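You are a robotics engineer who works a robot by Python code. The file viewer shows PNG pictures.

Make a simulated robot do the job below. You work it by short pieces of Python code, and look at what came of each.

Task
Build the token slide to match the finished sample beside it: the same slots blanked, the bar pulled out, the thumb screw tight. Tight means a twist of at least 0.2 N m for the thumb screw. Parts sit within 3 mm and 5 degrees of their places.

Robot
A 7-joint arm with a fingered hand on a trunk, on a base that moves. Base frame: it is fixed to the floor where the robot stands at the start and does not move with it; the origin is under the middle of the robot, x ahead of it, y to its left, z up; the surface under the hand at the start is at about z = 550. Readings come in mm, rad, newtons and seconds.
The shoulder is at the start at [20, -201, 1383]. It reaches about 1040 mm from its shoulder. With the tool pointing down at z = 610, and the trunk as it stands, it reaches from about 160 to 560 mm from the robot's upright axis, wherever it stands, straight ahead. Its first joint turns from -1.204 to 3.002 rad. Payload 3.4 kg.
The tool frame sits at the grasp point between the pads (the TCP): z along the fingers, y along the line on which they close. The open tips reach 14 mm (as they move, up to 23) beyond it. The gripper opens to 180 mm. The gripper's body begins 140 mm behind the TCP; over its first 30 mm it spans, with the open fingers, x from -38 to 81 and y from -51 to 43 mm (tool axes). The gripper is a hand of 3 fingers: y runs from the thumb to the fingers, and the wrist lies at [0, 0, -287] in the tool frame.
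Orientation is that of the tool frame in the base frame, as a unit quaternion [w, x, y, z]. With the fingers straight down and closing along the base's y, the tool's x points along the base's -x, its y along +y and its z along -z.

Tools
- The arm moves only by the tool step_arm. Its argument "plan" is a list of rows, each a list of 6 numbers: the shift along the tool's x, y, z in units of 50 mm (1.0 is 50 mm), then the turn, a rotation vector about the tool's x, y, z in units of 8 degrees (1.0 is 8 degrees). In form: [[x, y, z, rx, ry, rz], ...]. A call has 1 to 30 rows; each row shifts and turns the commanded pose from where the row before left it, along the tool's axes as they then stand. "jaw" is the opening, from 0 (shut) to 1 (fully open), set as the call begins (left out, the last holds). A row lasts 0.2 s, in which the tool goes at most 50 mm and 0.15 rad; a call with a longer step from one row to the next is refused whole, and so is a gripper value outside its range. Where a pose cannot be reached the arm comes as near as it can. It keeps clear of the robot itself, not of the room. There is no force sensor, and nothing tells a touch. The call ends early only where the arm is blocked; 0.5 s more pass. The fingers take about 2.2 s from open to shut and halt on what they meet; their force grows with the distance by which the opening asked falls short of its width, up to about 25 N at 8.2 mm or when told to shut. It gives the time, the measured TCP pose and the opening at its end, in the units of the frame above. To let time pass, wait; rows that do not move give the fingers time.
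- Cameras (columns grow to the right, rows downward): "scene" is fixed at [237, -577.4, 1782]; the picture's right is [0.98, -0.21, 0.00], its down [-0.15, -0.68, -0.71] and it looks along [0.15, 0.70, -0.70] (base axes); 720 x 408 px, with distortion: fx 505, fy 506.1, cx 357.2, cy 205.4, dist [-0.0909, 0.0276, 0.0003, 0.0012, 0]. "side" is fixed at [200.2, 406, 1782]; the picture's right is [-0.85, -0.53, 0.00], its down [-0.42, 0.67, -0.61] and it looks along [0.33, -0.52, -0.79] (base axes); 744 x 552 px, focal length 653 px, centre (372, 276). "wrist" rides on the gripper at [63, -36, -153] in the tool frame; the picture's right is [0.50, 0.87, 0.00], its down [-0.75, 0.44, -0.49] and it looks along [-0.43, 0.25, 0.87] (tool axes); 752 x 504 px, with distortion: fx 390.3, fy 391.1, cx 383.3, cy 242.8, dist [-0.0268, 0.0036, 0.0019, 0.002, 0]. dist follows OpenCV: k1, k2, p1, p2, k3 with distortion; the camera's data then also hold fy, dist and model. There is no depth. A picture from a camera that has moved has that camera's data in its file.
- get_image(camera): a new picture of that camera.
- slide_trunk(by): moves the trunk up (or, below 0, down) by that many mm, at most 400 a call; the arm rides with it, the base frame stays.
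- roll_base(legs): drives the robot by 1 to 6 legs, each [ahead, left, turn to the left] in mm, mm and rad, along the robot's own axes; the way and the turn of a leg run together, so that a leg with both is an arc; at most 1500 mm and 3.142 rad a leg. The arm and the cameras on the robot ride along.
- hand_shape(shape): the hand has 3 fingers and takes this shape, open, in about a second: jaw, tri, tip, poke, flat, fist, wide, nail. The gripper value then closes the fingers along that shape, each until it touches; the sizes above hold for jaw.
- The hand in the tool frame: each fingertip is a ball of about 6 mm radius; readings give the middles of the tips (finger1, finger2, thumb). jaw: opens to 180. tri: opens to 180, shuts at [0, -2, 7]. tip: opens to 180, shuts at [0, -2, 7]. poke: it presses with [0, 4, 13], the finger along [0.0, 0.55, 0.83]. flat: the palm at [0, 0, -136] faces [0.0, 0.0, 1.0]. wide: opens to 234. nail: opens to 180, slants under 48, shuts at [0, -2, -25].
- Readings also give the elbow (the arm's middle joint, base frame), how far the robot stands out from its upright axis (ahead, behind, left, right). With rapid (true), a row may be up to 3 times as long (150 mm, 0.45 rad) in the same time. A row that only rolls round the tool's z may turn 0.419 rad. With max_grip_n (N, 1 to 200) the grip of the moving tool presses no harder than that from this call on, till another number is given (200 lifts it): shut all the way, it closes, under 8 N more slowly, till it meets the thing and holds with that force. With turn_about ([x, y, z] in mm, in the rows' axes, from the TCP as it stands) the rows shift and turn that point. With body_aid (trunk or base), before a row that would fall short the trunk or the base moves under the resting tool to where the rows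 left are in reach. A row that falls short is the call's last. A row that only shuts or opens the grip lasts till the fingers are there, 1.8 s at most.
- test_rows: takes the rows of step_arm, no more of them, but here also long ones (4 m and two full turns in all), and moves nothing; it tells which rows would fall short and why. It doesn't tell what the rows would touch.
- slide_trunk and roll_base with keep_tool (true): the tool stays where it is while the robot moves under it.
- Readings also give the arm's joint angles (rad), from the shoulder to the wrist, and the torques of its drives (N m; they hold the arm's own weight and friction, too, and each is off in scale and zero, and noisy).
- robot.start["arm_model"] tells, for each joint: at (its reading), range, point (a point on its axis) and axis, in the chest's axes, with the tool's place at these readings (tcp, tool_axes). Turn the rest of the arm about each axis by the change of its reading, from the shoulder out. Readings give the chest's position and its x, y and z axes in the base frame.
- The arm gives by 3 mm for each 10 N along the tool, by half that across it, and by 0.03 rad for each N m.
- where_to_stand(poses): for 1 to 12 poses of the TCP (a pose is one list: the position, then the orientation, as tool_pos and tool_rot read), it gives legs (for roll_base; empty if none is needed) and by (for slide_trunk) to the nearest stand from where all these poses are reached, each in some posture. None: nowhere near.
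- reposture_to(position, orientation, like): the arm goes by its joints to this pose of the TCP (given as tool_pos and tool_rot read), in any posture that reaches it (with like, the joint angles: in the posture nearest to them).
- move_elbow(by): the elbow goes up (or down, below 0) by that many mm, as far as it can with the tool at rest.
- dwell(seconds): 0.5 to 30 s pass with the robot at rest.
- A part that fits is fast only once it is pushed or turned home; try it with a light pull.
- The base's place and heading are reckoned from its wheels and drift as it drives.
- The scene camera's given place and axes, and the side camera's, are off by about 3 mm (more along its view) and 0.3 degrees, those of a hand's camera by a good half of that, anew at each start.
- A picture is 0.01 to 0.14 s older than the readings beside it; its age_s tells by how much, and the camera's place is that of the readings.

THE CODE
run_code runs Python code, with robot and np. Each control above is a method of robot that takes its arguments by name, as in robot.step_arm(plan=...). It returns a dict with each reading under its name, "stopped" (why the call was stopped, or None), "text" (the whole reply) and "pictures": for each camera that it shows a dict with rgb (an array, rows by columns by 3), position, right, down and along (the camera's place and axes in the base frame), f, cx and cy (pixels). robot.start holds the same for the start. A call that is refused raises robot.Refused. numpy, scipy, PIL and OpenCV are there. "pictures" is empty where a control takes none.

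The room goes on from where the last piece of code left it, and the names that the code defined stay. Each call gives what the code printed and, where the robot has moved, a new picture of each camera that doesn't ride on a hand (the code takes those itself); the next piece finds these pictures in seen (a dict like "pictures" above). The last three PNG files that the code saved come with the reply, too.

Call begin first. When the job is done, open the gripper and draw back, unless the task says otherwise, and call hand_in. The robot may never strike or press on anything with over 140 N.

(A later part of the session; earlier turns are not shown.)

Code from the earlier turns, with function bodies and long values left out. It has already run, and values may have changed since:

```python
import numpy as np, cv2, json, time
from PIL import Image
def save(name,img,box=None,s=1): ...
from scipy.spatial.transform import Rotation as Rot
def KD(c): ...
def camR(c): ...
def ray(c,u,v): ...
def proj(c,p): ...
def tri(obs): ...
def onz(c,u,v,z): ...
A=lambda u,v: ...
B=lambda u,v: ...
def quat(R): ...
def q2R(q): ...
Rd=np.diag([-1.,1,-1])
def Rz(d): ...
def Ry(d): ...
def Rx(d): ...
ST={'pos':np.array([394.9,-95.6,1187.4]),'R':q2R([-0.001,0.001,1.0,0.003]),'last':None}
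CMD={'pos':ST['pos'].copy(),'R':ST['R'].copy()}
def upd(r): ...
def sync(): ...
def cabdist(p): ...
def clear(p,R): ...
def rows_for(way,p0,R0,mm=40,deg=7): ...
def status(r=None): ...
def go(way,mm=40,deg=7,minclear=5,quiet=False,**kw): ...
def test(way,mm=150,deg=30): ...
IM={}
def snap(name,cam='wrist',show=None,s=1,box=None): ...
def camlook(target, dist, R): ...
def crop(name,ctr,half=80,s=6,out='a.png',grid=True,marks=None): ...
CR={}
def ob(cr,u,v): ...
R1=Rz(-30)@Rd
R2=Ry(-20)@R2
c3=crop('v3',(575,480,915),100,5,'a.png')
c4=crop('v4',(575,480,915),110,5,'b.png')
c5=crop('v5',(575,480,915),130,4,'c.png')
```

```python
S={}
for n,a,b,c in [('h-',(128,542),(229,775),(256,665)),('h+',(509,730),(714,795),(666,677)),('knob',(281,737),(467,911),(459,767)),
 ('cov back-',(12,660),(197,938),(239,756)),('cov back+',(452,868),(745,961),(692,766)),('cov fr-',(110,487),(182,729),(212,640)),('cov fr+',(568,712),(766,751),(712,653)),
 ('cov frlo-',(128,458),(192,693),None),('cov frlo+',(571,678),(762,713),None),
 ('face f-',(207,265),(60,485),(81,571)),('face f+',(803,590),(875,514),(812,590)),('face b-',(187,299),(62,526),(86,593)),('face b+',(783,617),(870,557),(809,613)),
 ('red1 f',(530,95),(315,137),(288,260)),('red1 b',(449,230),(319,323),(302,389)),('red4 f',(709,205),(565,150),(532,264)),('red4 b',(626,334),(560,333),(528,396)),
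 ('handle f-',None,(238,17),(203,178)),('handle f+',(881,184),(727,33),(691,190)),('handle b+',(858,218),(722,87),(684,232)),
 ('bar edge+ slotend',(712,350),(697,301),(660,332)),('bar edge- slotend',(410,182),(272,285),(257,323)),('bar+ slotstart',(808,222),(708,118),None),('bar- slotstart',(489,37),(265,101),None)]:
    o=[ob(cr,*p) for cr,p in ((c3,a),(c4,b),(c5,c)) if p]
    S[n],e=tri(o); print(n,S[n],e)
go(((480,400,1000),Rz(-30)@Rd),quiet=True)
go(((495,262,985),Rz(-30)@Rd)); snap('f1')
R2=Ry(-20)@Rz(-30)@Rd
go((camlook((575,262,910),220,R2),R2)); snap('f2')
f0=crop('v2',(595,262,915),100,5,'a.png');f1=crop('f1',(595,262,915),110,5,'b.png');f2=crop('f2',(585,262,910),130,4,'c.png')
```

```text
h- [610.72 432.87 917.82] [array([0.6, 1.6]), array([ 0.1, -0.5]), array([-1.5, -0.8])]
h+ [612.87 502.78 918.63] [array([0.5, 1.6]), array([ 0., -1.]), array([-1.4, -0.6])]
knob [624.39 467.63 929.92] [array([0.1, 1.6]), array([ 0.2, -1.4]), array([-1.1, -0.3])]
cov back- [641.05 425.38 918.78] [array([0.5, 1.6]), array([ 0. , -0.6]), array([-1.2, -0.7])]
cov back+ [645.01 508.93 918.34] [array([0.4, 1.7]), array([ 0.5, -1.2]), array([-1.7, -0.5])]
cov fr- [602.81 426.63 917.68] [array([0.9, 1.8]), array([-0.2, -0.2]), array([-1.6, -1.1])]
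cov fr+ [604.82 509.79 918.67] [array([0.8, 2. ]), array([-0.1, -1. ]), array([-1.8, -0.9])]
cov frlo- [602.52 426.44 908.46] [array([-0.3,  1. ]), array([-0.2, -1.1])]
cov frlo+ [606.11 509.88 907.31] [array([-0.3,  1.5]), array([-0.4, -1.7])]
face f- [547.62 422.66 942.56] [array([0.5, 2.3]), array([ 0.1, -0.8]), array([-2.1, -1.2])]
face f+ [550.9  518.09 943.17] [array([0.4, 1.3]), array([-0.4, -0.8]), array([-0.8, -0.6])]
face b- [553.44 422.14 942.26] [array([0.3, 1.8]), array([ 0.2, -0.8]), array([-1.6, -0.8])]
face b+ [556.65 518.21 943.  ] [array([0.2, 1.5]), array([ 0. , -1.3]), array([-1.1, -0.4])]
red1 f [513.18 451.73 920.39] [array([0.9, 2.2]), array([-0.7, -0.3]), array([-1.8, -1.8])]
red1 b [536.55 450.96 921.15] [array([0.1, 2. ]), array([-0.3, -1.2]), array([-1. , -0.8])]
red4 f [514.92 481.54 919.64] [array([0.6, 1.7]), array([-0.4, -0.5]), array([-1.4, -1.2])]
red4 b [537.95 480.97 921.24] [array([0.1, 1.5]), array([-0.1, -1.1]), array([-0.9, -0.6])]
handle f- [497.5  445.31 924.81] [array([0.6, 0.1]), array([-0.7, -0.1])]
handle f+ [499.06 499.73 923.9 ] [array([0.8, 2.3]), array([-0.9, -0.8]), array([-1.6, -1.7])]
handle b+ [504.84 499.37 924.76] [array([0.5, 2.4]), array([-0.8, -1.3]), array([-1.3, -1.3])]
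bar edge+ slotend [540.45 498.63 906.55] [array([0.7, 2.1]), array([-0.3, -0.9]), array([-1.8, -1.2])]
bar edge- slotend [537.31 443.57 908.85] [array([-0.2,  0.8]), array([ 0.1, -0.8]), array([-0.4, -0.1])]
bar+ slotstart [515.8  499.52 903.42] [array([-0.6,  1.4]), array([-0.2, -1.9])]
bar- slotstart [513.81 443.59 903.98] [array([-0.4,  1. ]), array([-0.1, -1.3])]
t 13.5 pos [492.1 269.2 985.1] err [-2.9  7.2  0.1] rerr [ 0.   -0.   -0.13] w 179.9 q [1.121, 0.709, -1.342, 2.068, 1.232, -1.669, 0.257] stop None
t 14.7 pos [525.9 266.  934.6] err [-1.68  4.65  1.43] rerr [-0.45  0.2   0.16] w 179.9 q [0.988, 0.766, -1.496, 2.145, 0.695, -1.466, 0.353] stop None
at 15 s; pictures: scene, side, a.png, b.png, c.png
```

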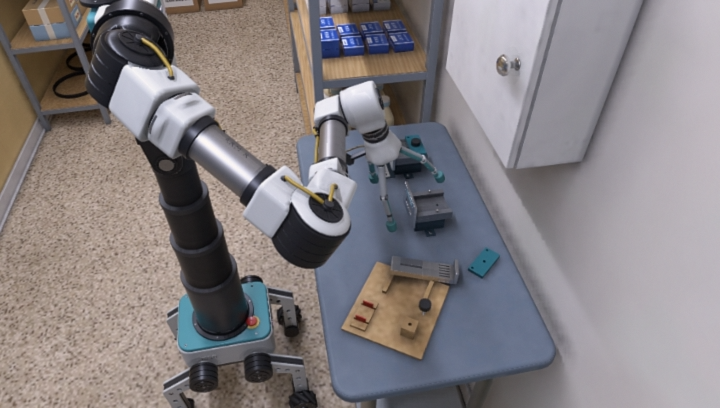

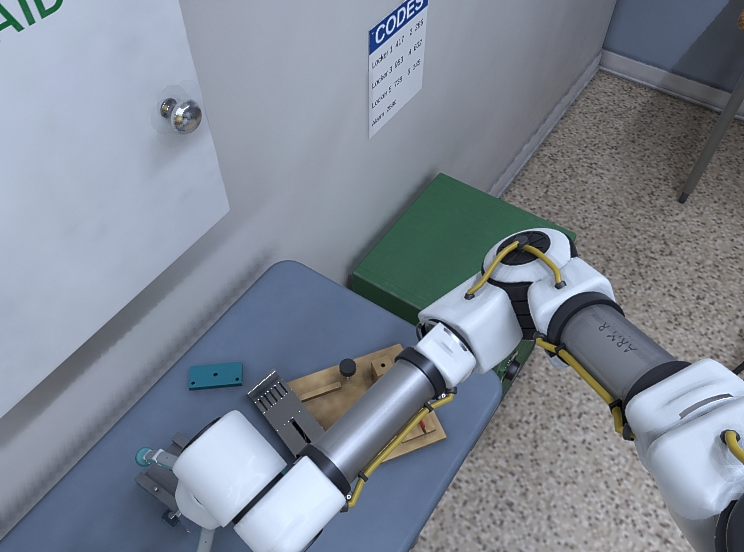

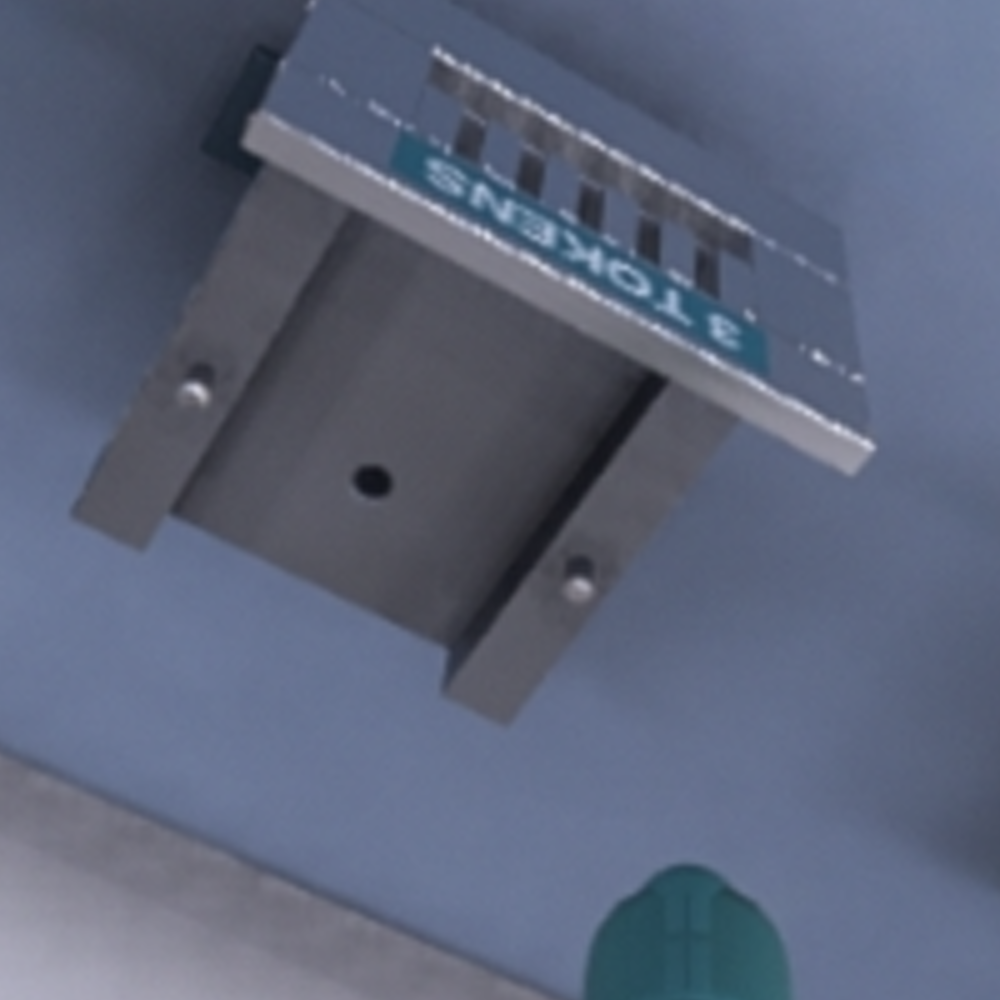

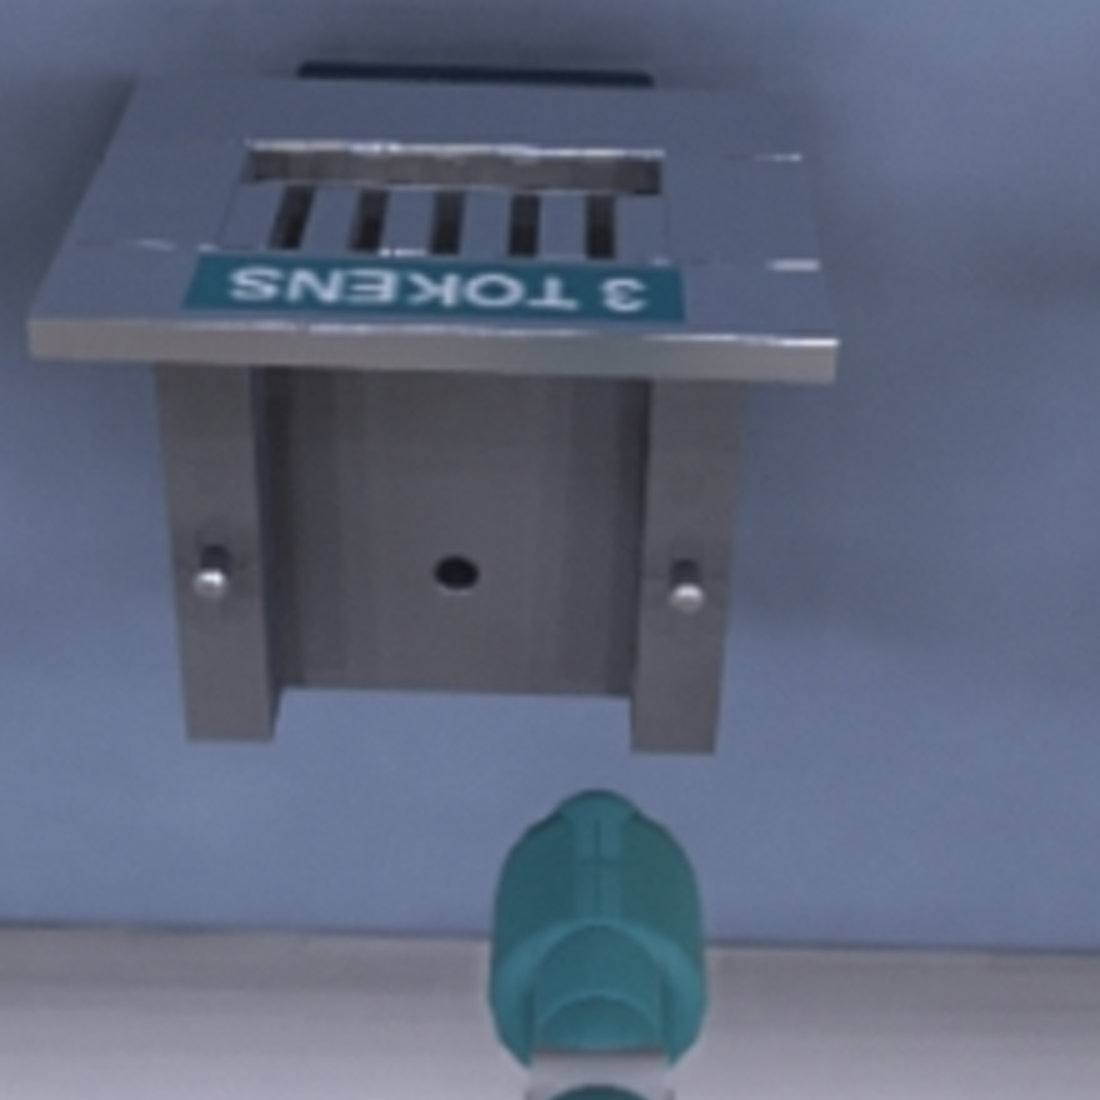

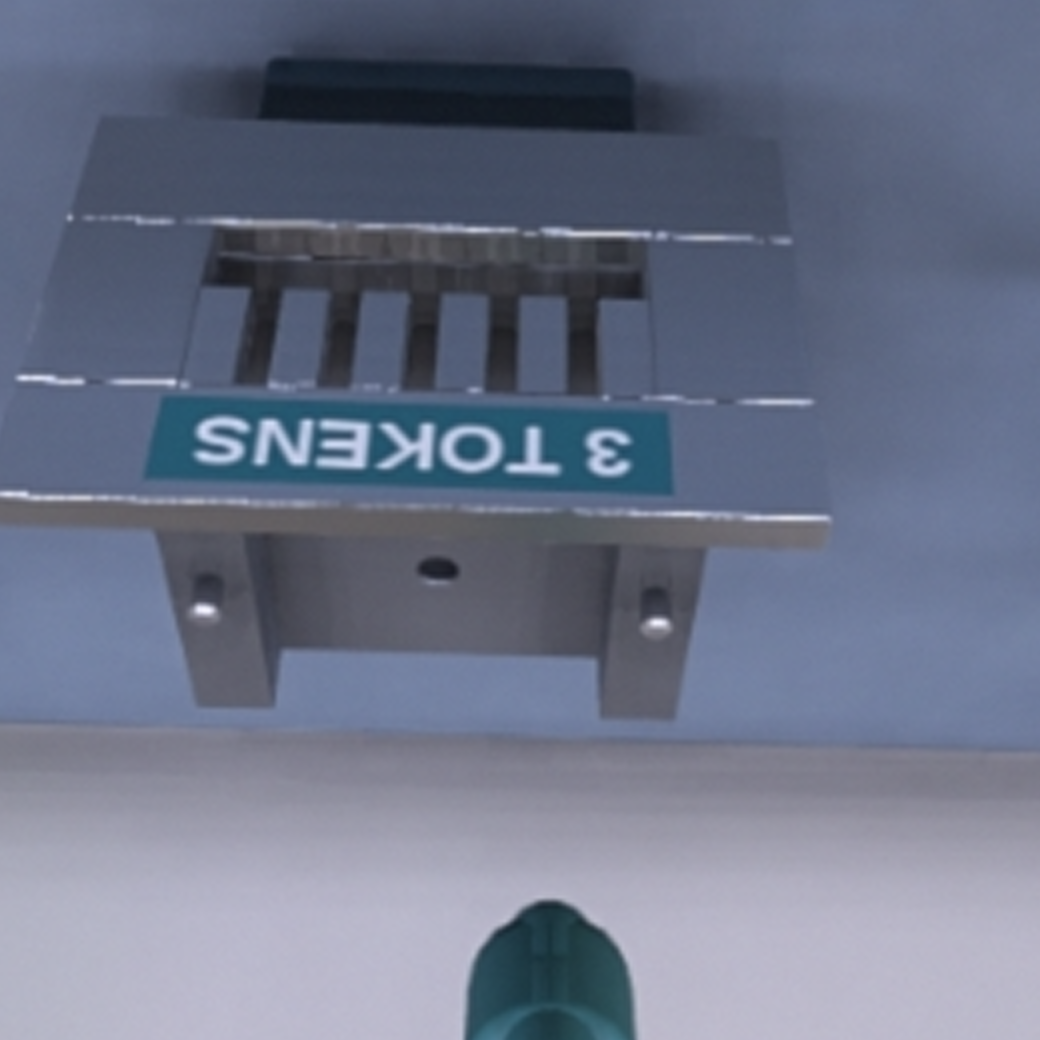

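```python
CMD['pos']=CMD['pos']+np.array([-2,6,1.])
go(((490,262,1010),Ry(-10)@Rz(-30)@Rd),quiet=True)
R=Rz(-30)@Rd
go((camlook((560,95,870),250,R),R)); snap('b1',show='a.png',s=1.6)
R=Ry(-12)@Rz(-30)@Rd
go((camlook((660,95,860),250,R),R)); snap('b2',show='b.png',s=1.6)
R=Rz(-30)@Rd
go([((520,60,980),R),(camlook((430,10,870),250,R),R)]); snap('b3',show='c.png',s=1.6)
```

```text
t 17.5 pos [509.3  94.3 935.9] err [ 0.82 -0.    1.87] rerr [-0.    0.   -0.02] w 179.9 q [1.047, 1.014, -1.344, 1.962, 1.229, -1.47, -0.113] stop None
t 18.7 pos [597.2  91.8 915.3] err [ 0.91 -2.5   3.38] rerr [-0.08  0.14 -0.06] w 179.9 q [1.018, 0.941, -1.365, 1.81, 1.028, -1.279, -0.141] stop None
t 20.9 pos [378.    7.5 936.8] err [-0.48 -1.8   2.77] rerr [-0.22  0.06 -0.02] w 179.9 q [0.883, 1.422, -1.342, 2.285, 1.18, -1.304, -0.141] stop None
at 21 s; pictures: scene, side, a.png, b.png, c.png
```

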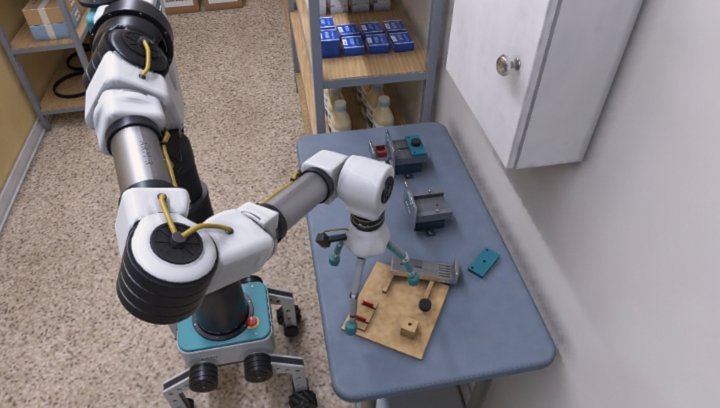

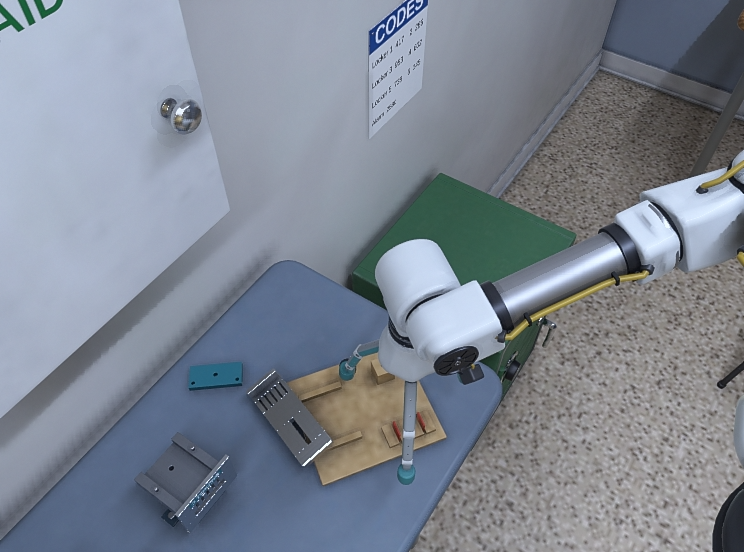

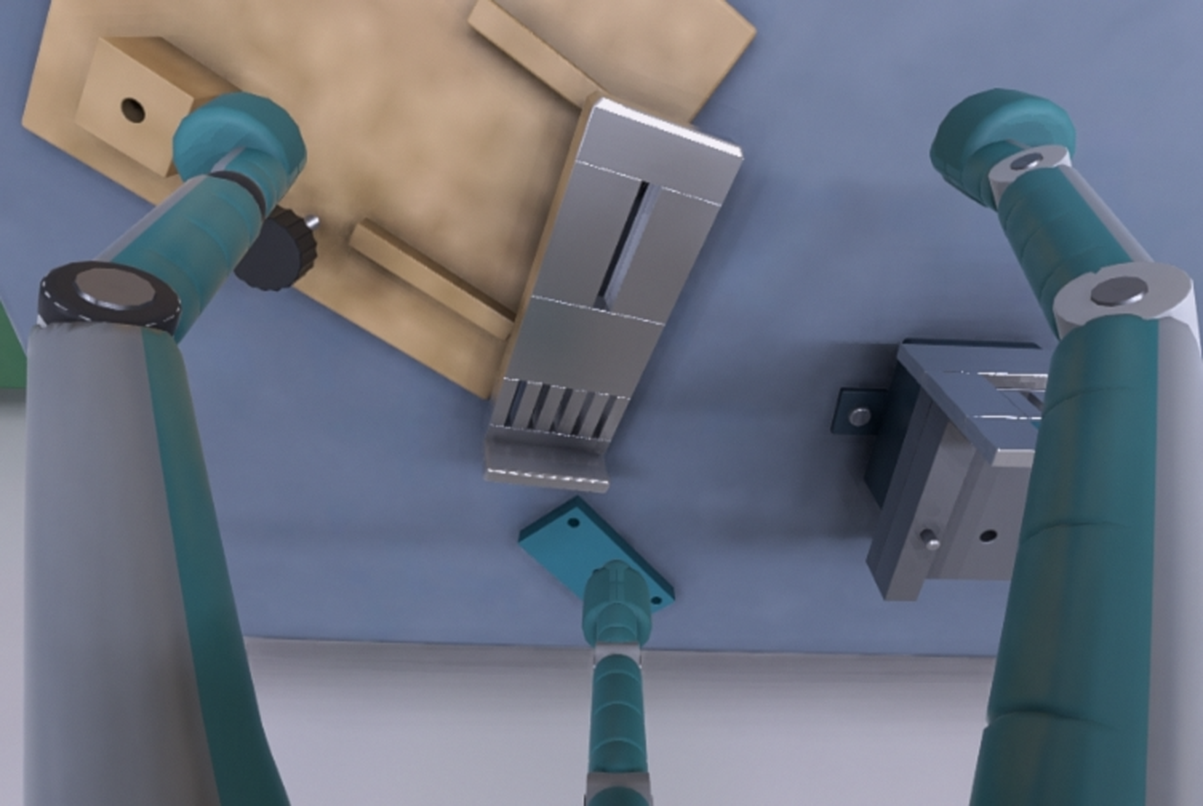

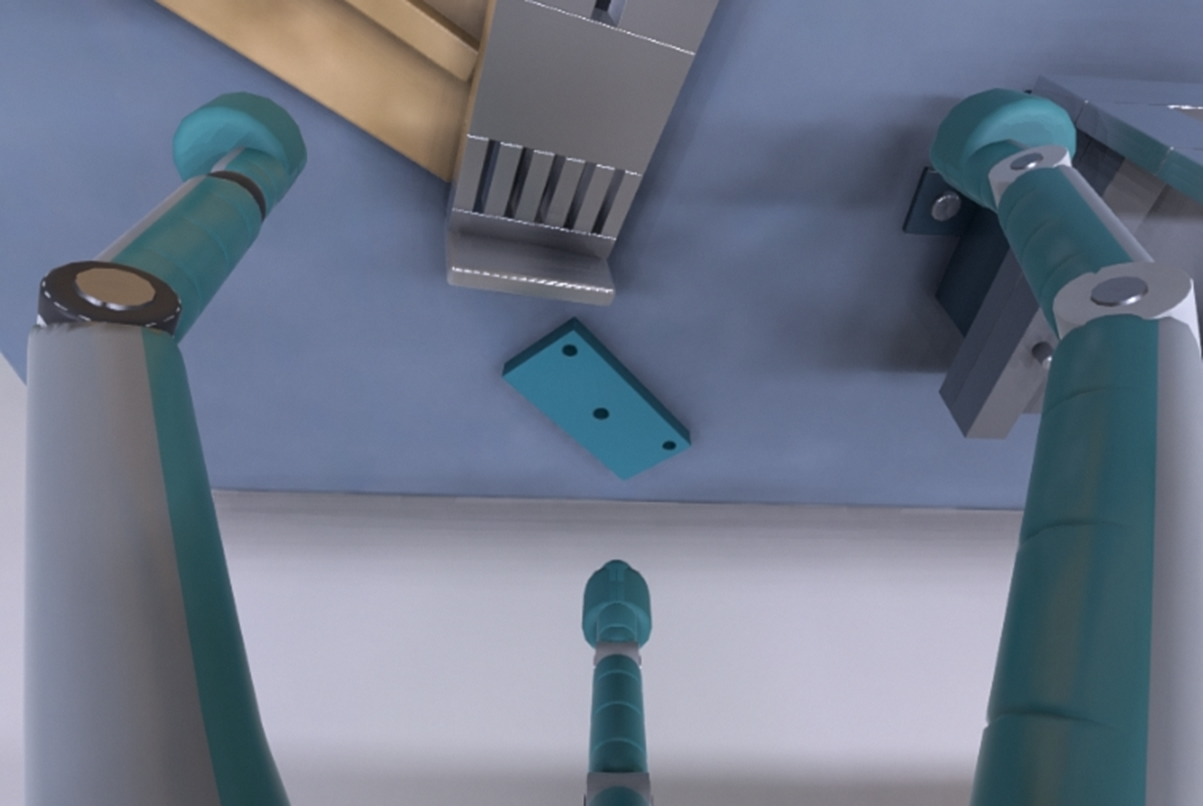

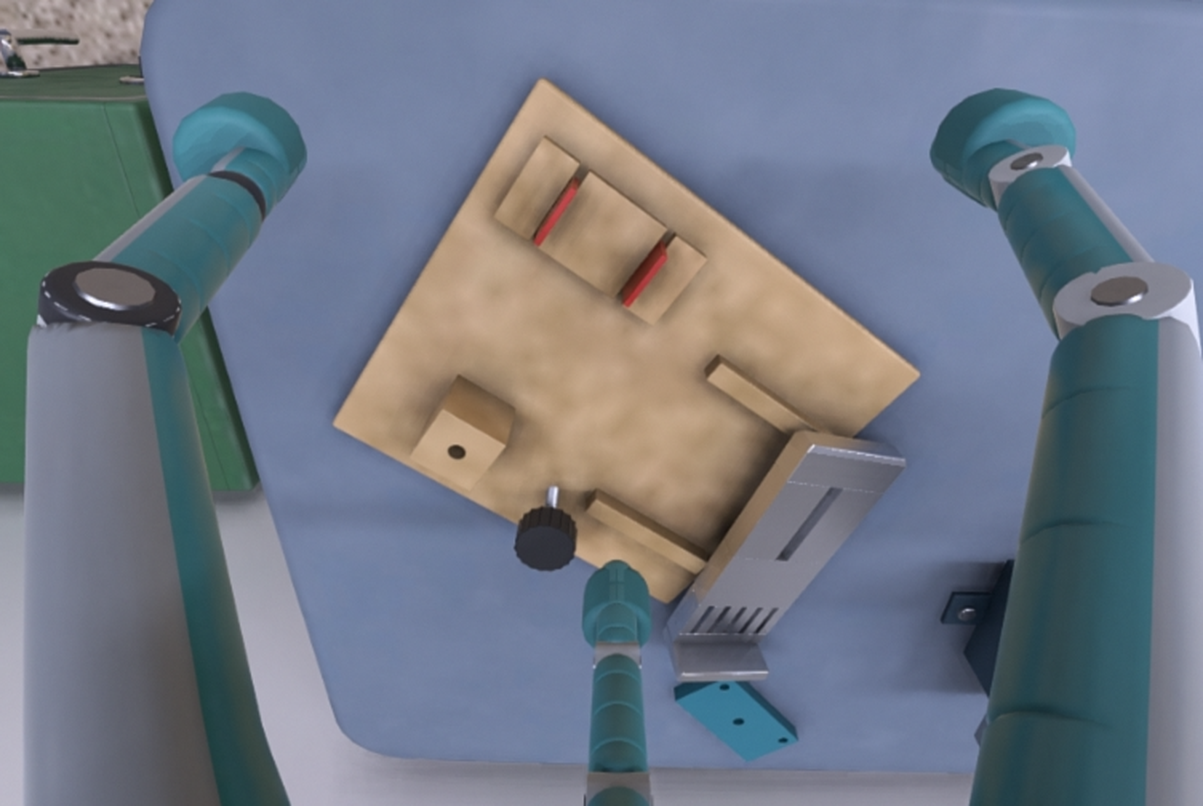

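```python
go(((420,60,1010),Rz(-30)@Rd))
def hold(n=1,**kw):
    r=robot.step_arm(plan=[[0,0,0,0,0,0]]*n,**kw); upd(r); return r
for j in [0.7,0.5,0.4,0.3,0.2,0.1,0.05,0]:
    r=hold(1,jaw=j); print('jaw',j,r['t'],r['gripper_width'],r['fingertips'],r['tool_pos'])
    if j in(0.5,0.1,0): snap('j%g'%j)
save('a.png',IM['j0.5']['rgb']);save('b.png',IM['j0.1']['rgb'])
c=snap('s0',cam='scene'); crop('s0',ST['pos']+[0,0,60],70,7,'c.png')
```

```text
t 22.0 pos [ 421.3   58.9 1013.6] err [ 1.3 -1.1  3.6] rerr [-0.36 -0.02 -0.02] w 179.9 q [1.073, 1.286, -1.274, 2.293, 1.339, -1.529, -0.054] stop None
jaw 0.7 23.6 125.4 [[59.2, 34.7, 6.4], [-60.1, 34.8, 7.7], [0.2, -68.5, 7.3]] [421.5, 58.9, 1013.4]
jaw 0.5 24.9 89.2 [[45.1, 26.0, 7.0], [-44.4, 25.1, 7.6], [0.0, -51.8, 6.8]] [421.5, 58.9, 1013.4]
jaw 0.4 25.9 72.2 [[37.1, 21.2, 6.9], [-36.3, 20.8, 8.4], [-0.2, -43.3, 8.3]] [421.5, 58.8, 1013.4]
jaw 0.3 27.2 53.8 [[29.2, 17.4, 7.4], [-28.8, 16.0, 7.0], [-0.4, -32.9, 6.7]] [421.5, 58.9, 1013.4]
jaw 0.2 28.4 34.2 [[20.4, 11.6, 6.3], [-21.5, 13.2, 8.2], [-0.7, -24.2, 7.5]] [421.5, 58.9, 1013.4]
jaw 0.1 29.4 16.3 [[10.5, 7.1, 6.5], [-9.6, 5.9, 6.6], [-0.6, -13.3, 7.2]] [421.5, 58.9, 1013.4]
jaw 0.05 30.7 9.4 [[9.3, 5.1, 7.8], [-8.7, 4.5, 6.5], [-0.3, -10.4, 7.1]] [421.5, 58.9, 1013.4]
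jaw 0 31.8 0.0 [[3.2, 4.4, 6.5], [-4.5, 3.5, 7.3], [0.4, -1.9, 6.3]] [421.5, 58.9, 1013.4]
at 32 s; pictures: scene, side, a.png, b.png, c.png
```

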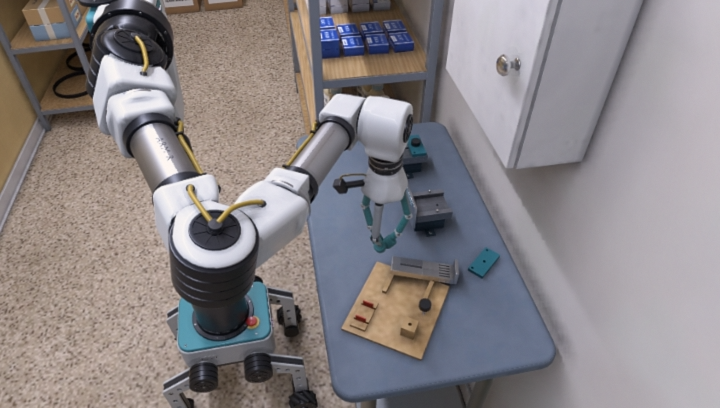

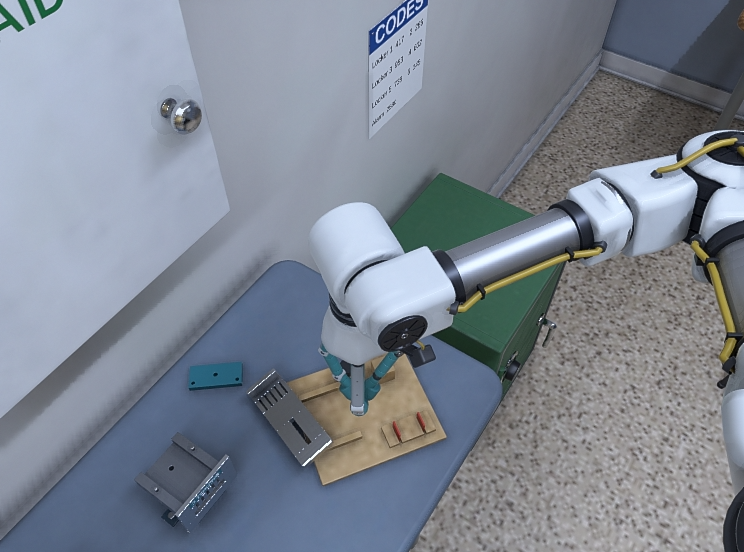

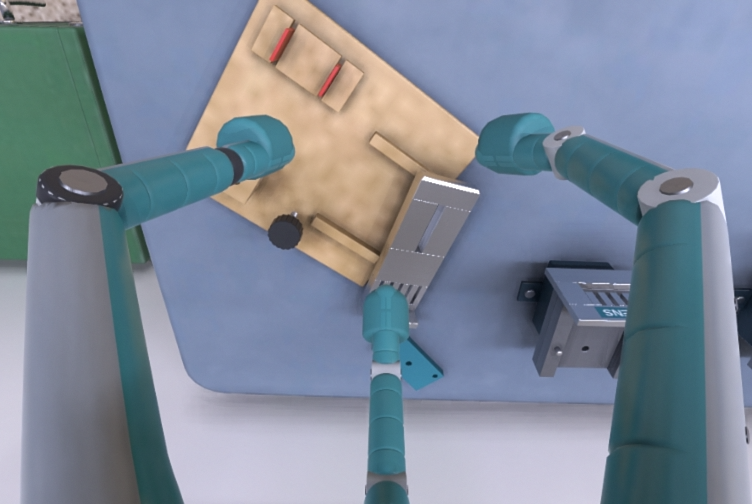

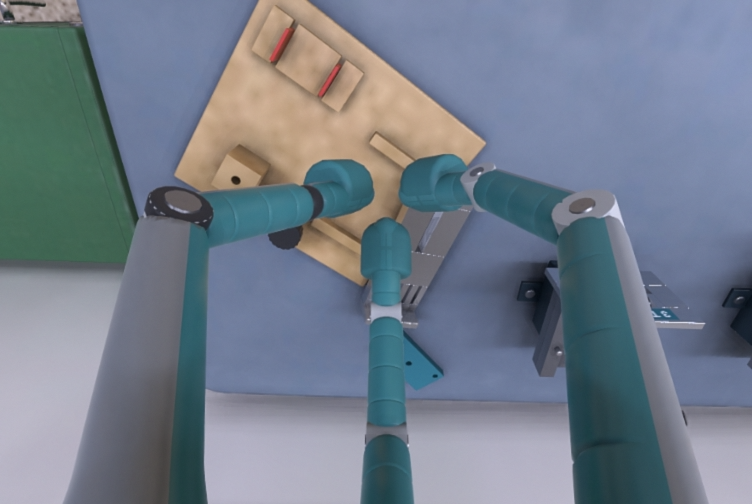

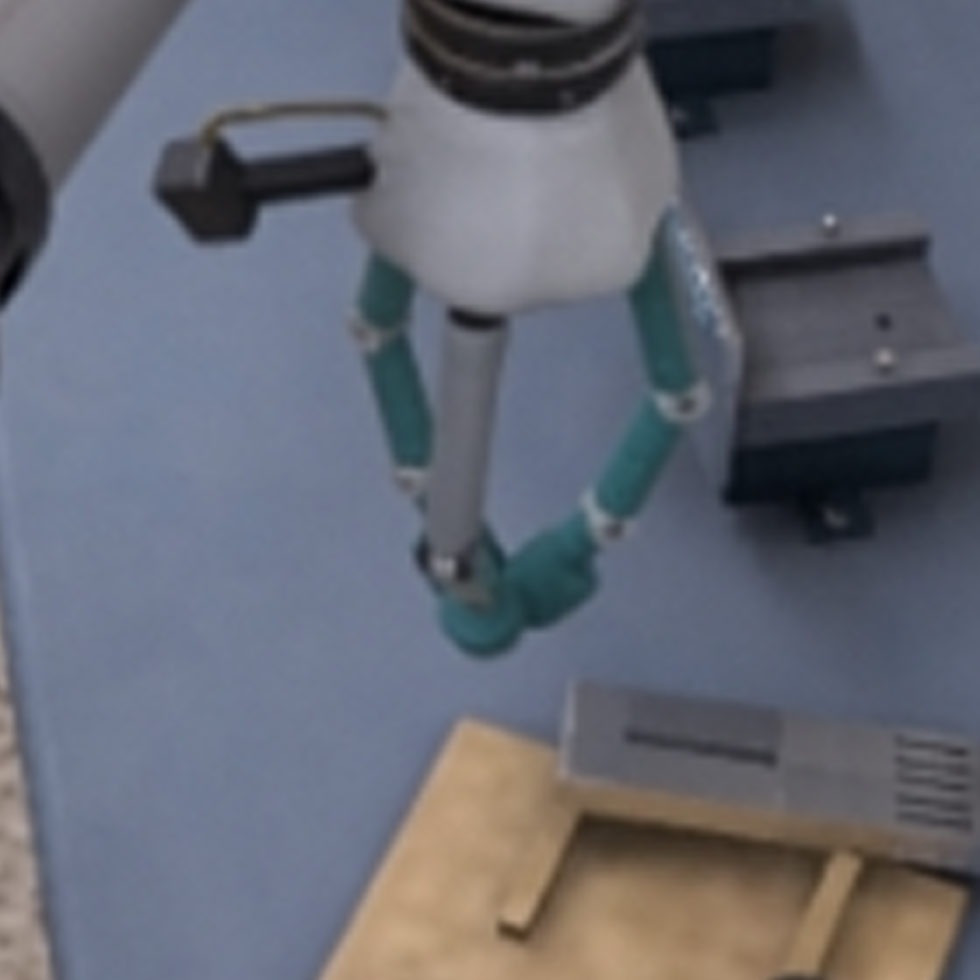

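```python
for sh in ['tri','tip','nail']:
    r=robot.hand_shape(shape=sh); upd(r); print(sh,r['gripper_width'],r['fingertips'])
    for j in [0.5,0.3,0.2,0.1,0.03]:
        r=hold(1,jaw=j); print('  ',j,r['t'],r['gripper_width'],r['fingertips'])
        snap('%s%g'%(sh,j))
crop('j0.5',(385,215),(200,140),3,'a.png');crop('j0.1',(385,215),(140,100),4,'b.png');crop('nail0.1',(385,215),(140,100),4,'c.png')
```

```text
tri 178.3 [[81.9, 47.5, 8.1], [-77.5, 44.4, 9.9], [0.3, -92.0, 8.7]]
   0.5 34.3 91.0 [[45.1, 26.1, 7.8], [-45.6, 26.2, 6.9], [-1.0, -52.3, 7.4]]
   0.3 35.8 53.5 [[28.5, 17.3, 6.7], [-27.6, 16.6, 7.2], [0.4, -33.2, 6.7]]
   0.2 37.0 36.2 [[20.4, 12.2, 7.6], [-20.0, 11.4, 7.0], [-0.7, -24.4, 6.7]]
   0.1 38.4 17.7 [[12.8, 6.3, 7.2], [-12.4, 7.9, 8.3], [-0.2, -15.0, 7.0]]
   0.03 39.5 7.1 [[5.3, 3.4, 5.4], [-5.0, 1.9, 6.1], [0.3, -6.9, 7.4]]
tip 179.8 [[82.4, 47.1, 7.8], [-82.8, 48.0, 8.1], [-0.8, -96.7, 7.9]]
   0.5 42.1 90.1 [[45.3, 25.6, 6.7], [-44.8, 26.2, 6.7], [-0.2, -51.7, 7.0]]
   0.3 43.5 54.1 [[29.0, 16.5, 7.3], [-29.5, 17.3, 7.1], [-0.1, -32.8, 7.1]]
   0.2 44.8 37.2 [[20.9, 11.8, 7.6], [-20.0, 12.2, 6.7], [-0.3, -24.0, 7.3]]
   0.1 45.9 15.8 [[9.0, 5.2, 6.3], [-8.6, 4.8, 6.2], [-0.6, -11.7, 5.9]]
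   0.03 46.8 7.5 [[5.8, 3.6, 6.4], [-6.6, 3.4, 5.3], [-0.3, -9.2, 5.8]]
nail 179.7 [[83.3, 47.8, 7.5], [-83.7, 47.9, 7.6], [0.7, -96.1, 8.1]]
   0.5 49.7 89.7 [[44.3, 25.8, 8.1], [-43.2, 25.1, 8.3], [-0.2, -51.4, 7.9]]
   0.3 51.2 54.3 [[28.0, 16.1, -15.7], [-29.2, 15.1, -16.2], [-0.5, -32.9, -16.4]]
   0.2 52.2 35.6 [[21.5, 12.3, -24.8], [-20.8, 11.7, -25.0], [-0.4, -24.1, -25.1]]
   0.1 53.4 17.0 [[13.5, 7.3, -25.0], [-13.1, 6.9, -25.3], [-0.1, -15.5, -25.3]]
   0.03 54.1 5.3 [[5.8, 3.6, -26.2], [-6.9, 3.3, -25.7], [0.3, -7.8, -26.9]]
at 54 s; pictures: scene, side, a.png, b.png, c.png
```

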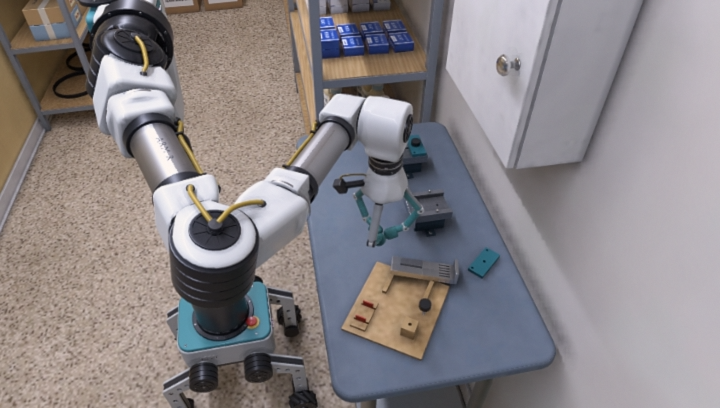

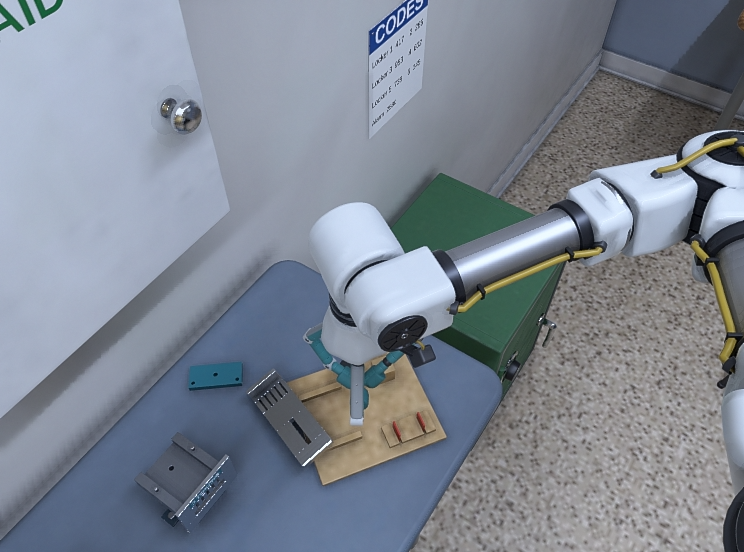

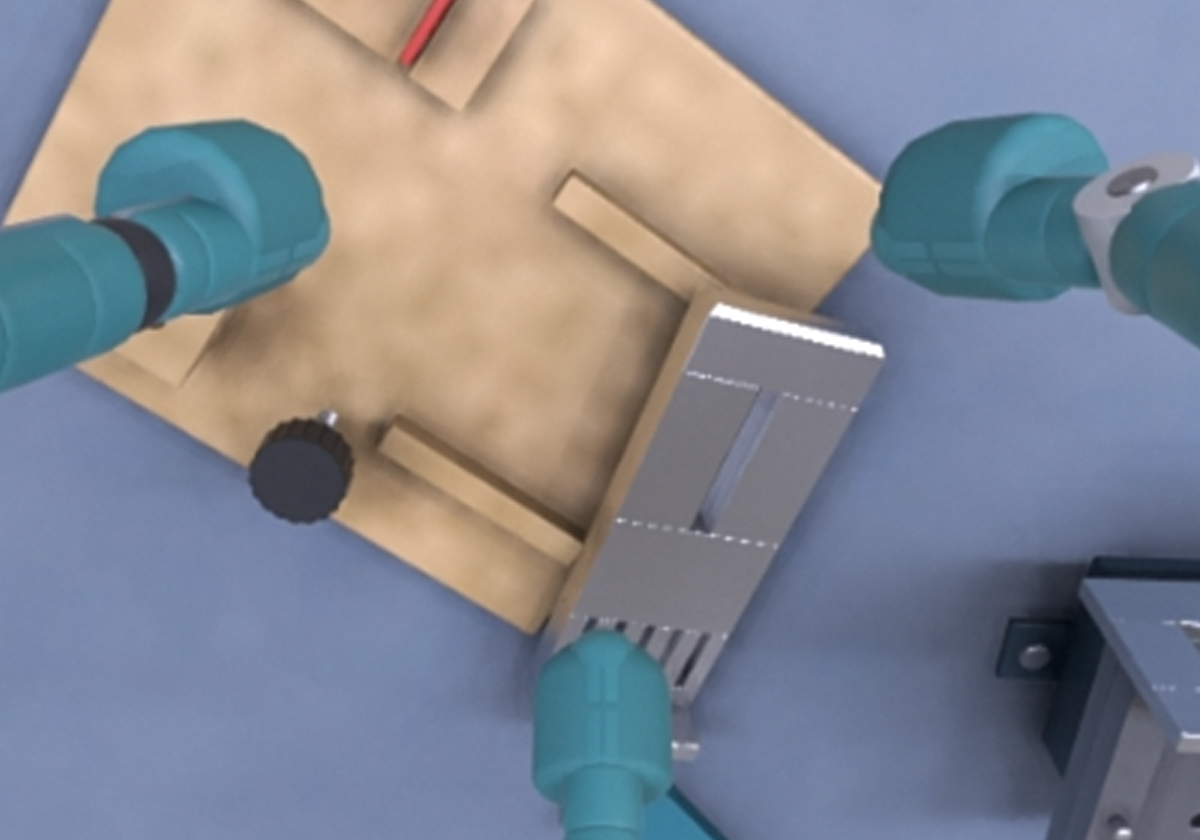

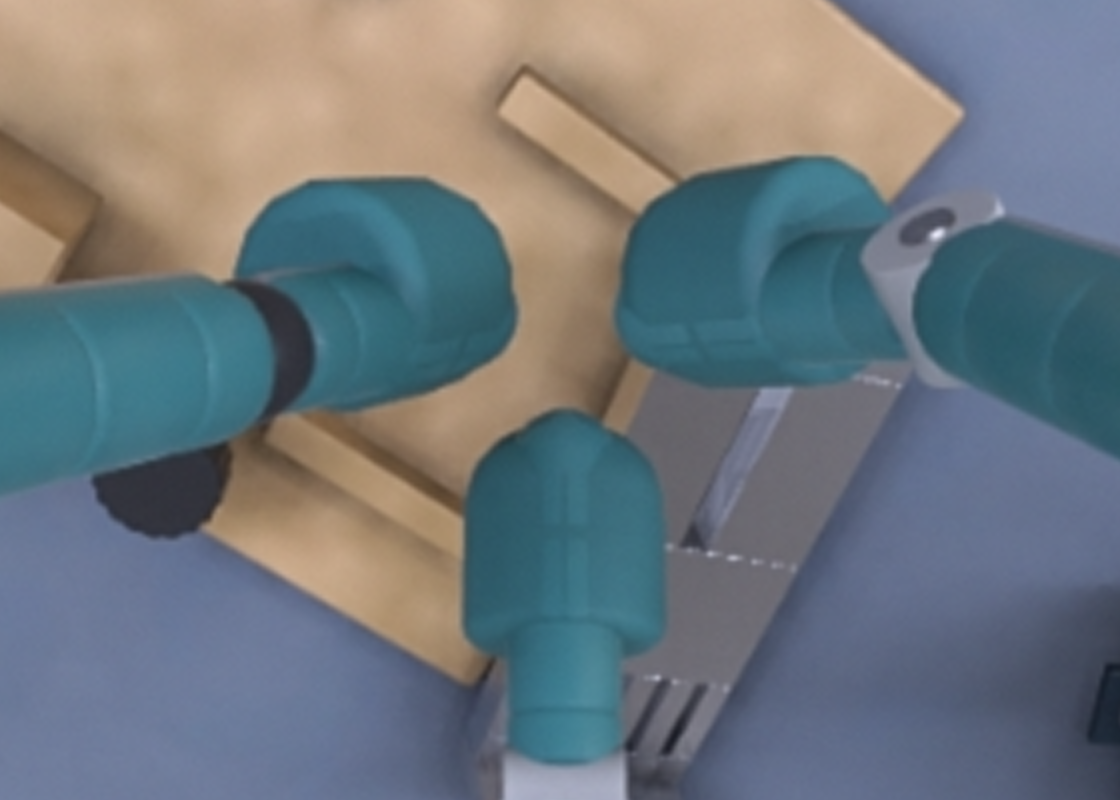

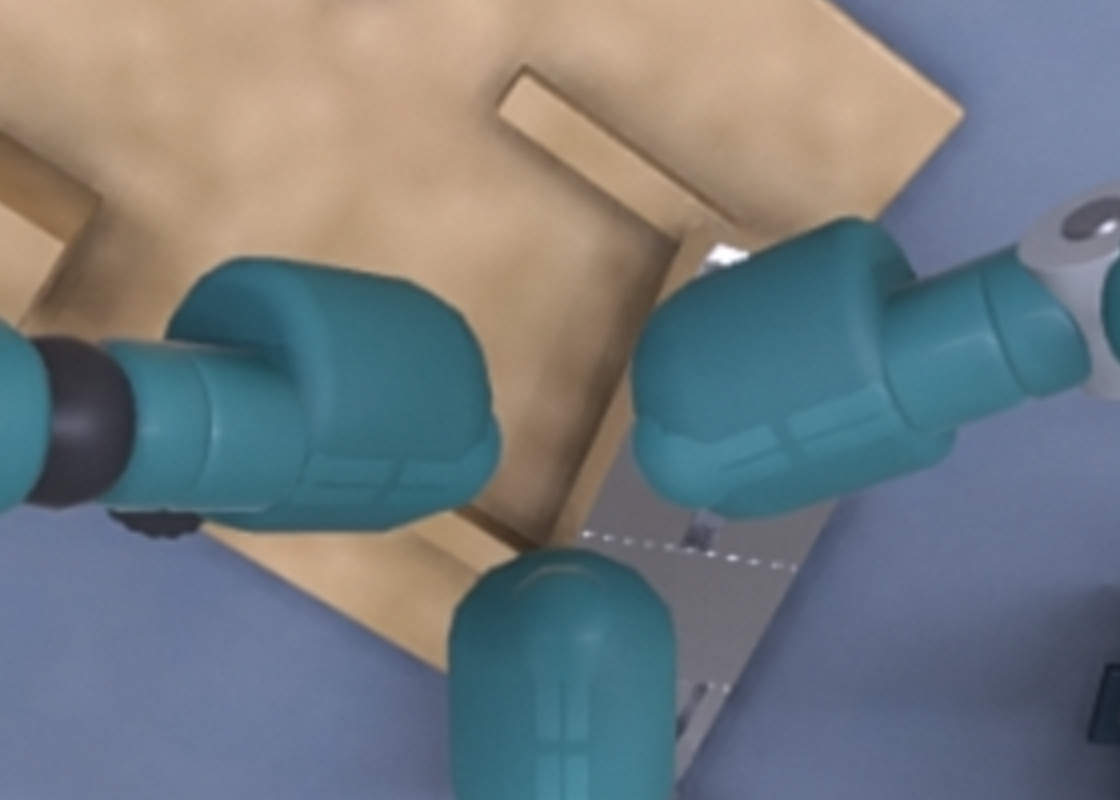

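```python
r=robot.hand_shape(shape='jaw'); upd(r)
CMD['pos']=CMD['pos']+np.array([0.5,-1,2.5])
for i,yaw in enumerate([-30,-75,-120,-165]):
    R=Rz(yaw)@Rd
    go((camlook((440,30,865),270,R),R),deg=8); snap('t%d'%i)
for i,yaw in enumerate([-90,15,60,100]):
    R=Rz(yaw)@Rd
    go((camlook((440,30,865),255,R),R),deg=8); snap('t%d'%(i+4))
im=np.vstack([np.hstack([IM['t%d'%(2*i+j)]['rgb'] for j in range(2)]) for i in range(4)])
save('a.png',im,s=0.8)
```

```text
t 56.2 pos [379.7  28.3 946.7] err [ 1.15 -0.97  0.3 ] rerr [-0.25 -0.05  0.09] w 179.2 q [0.916, 1.389, -1.353, 2.316, 1.182, -1.344, -0.087] stop None
t 58.0 pos [395.2  73.5 946.1] err [-0.83  0.57 -0.3 ] rerr [-0.25  0.05 -0.14] w 179.2 q [0.918, 1.272, -1.328, 2.309, 1.166, -1.421, 0.785] stop None
t 59.8 pos [438.2  91.1 946.7] err [-1.07 -0.35  0.3 ] rerr [-0.45 -0.13 -0.1 ] w 179.2 q [0.941, 1.152, -1.288, 2.203, 1.183, -1.485, 1.56] stop None
t 61.9 pos [484.7  73.9 946.3] err [ 1.77 -0.07 -0.1 ] rerr [-0.36  0.07 -0.05] w 179.2 q [0.92, 1.082, -1.194, 2.047, 1.206, -1.524, 2.227] stop None
t 64.4 pos [411.8  75.5 931.2] err [-0.59 -0.92 -2.17] rerr [-0.16 -0.    0.16] w 179.2 q [0.908, 1.223, -1.326, 2.248, 1.15, -1.419, 1.03] stop None
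t 67.8 pos [403.5  -8.8 932.5] err [ 1.19 -0.11 -0.87] rerr [-0.13  0.1   0.06] w 179.2 q [0.92, 1.388, -1.346, 2.189, 1.223, -1.309, -0.998] stop None
t 69.5 pos [439.9 -22.7 932.4] err [-0.81  1.3  -0.97] rerr [-0.2  -0.11 -0.1 ] w 179.2 q [1.018, 1.332, -1.4, 2.07, 1.265, -1.314, -1.85] stop None
t 71.0 pos [474.7 -11.5 931. ] err [-0.55 -0.59 -2.37] rerr [-0.25  0.06  0.14] w 179.2 q [1.052, 1.239, -1.396, 1.976, 1.281, -1.353, -2.562] stop None
at 71 s; pictures: scene, side, a.png
```

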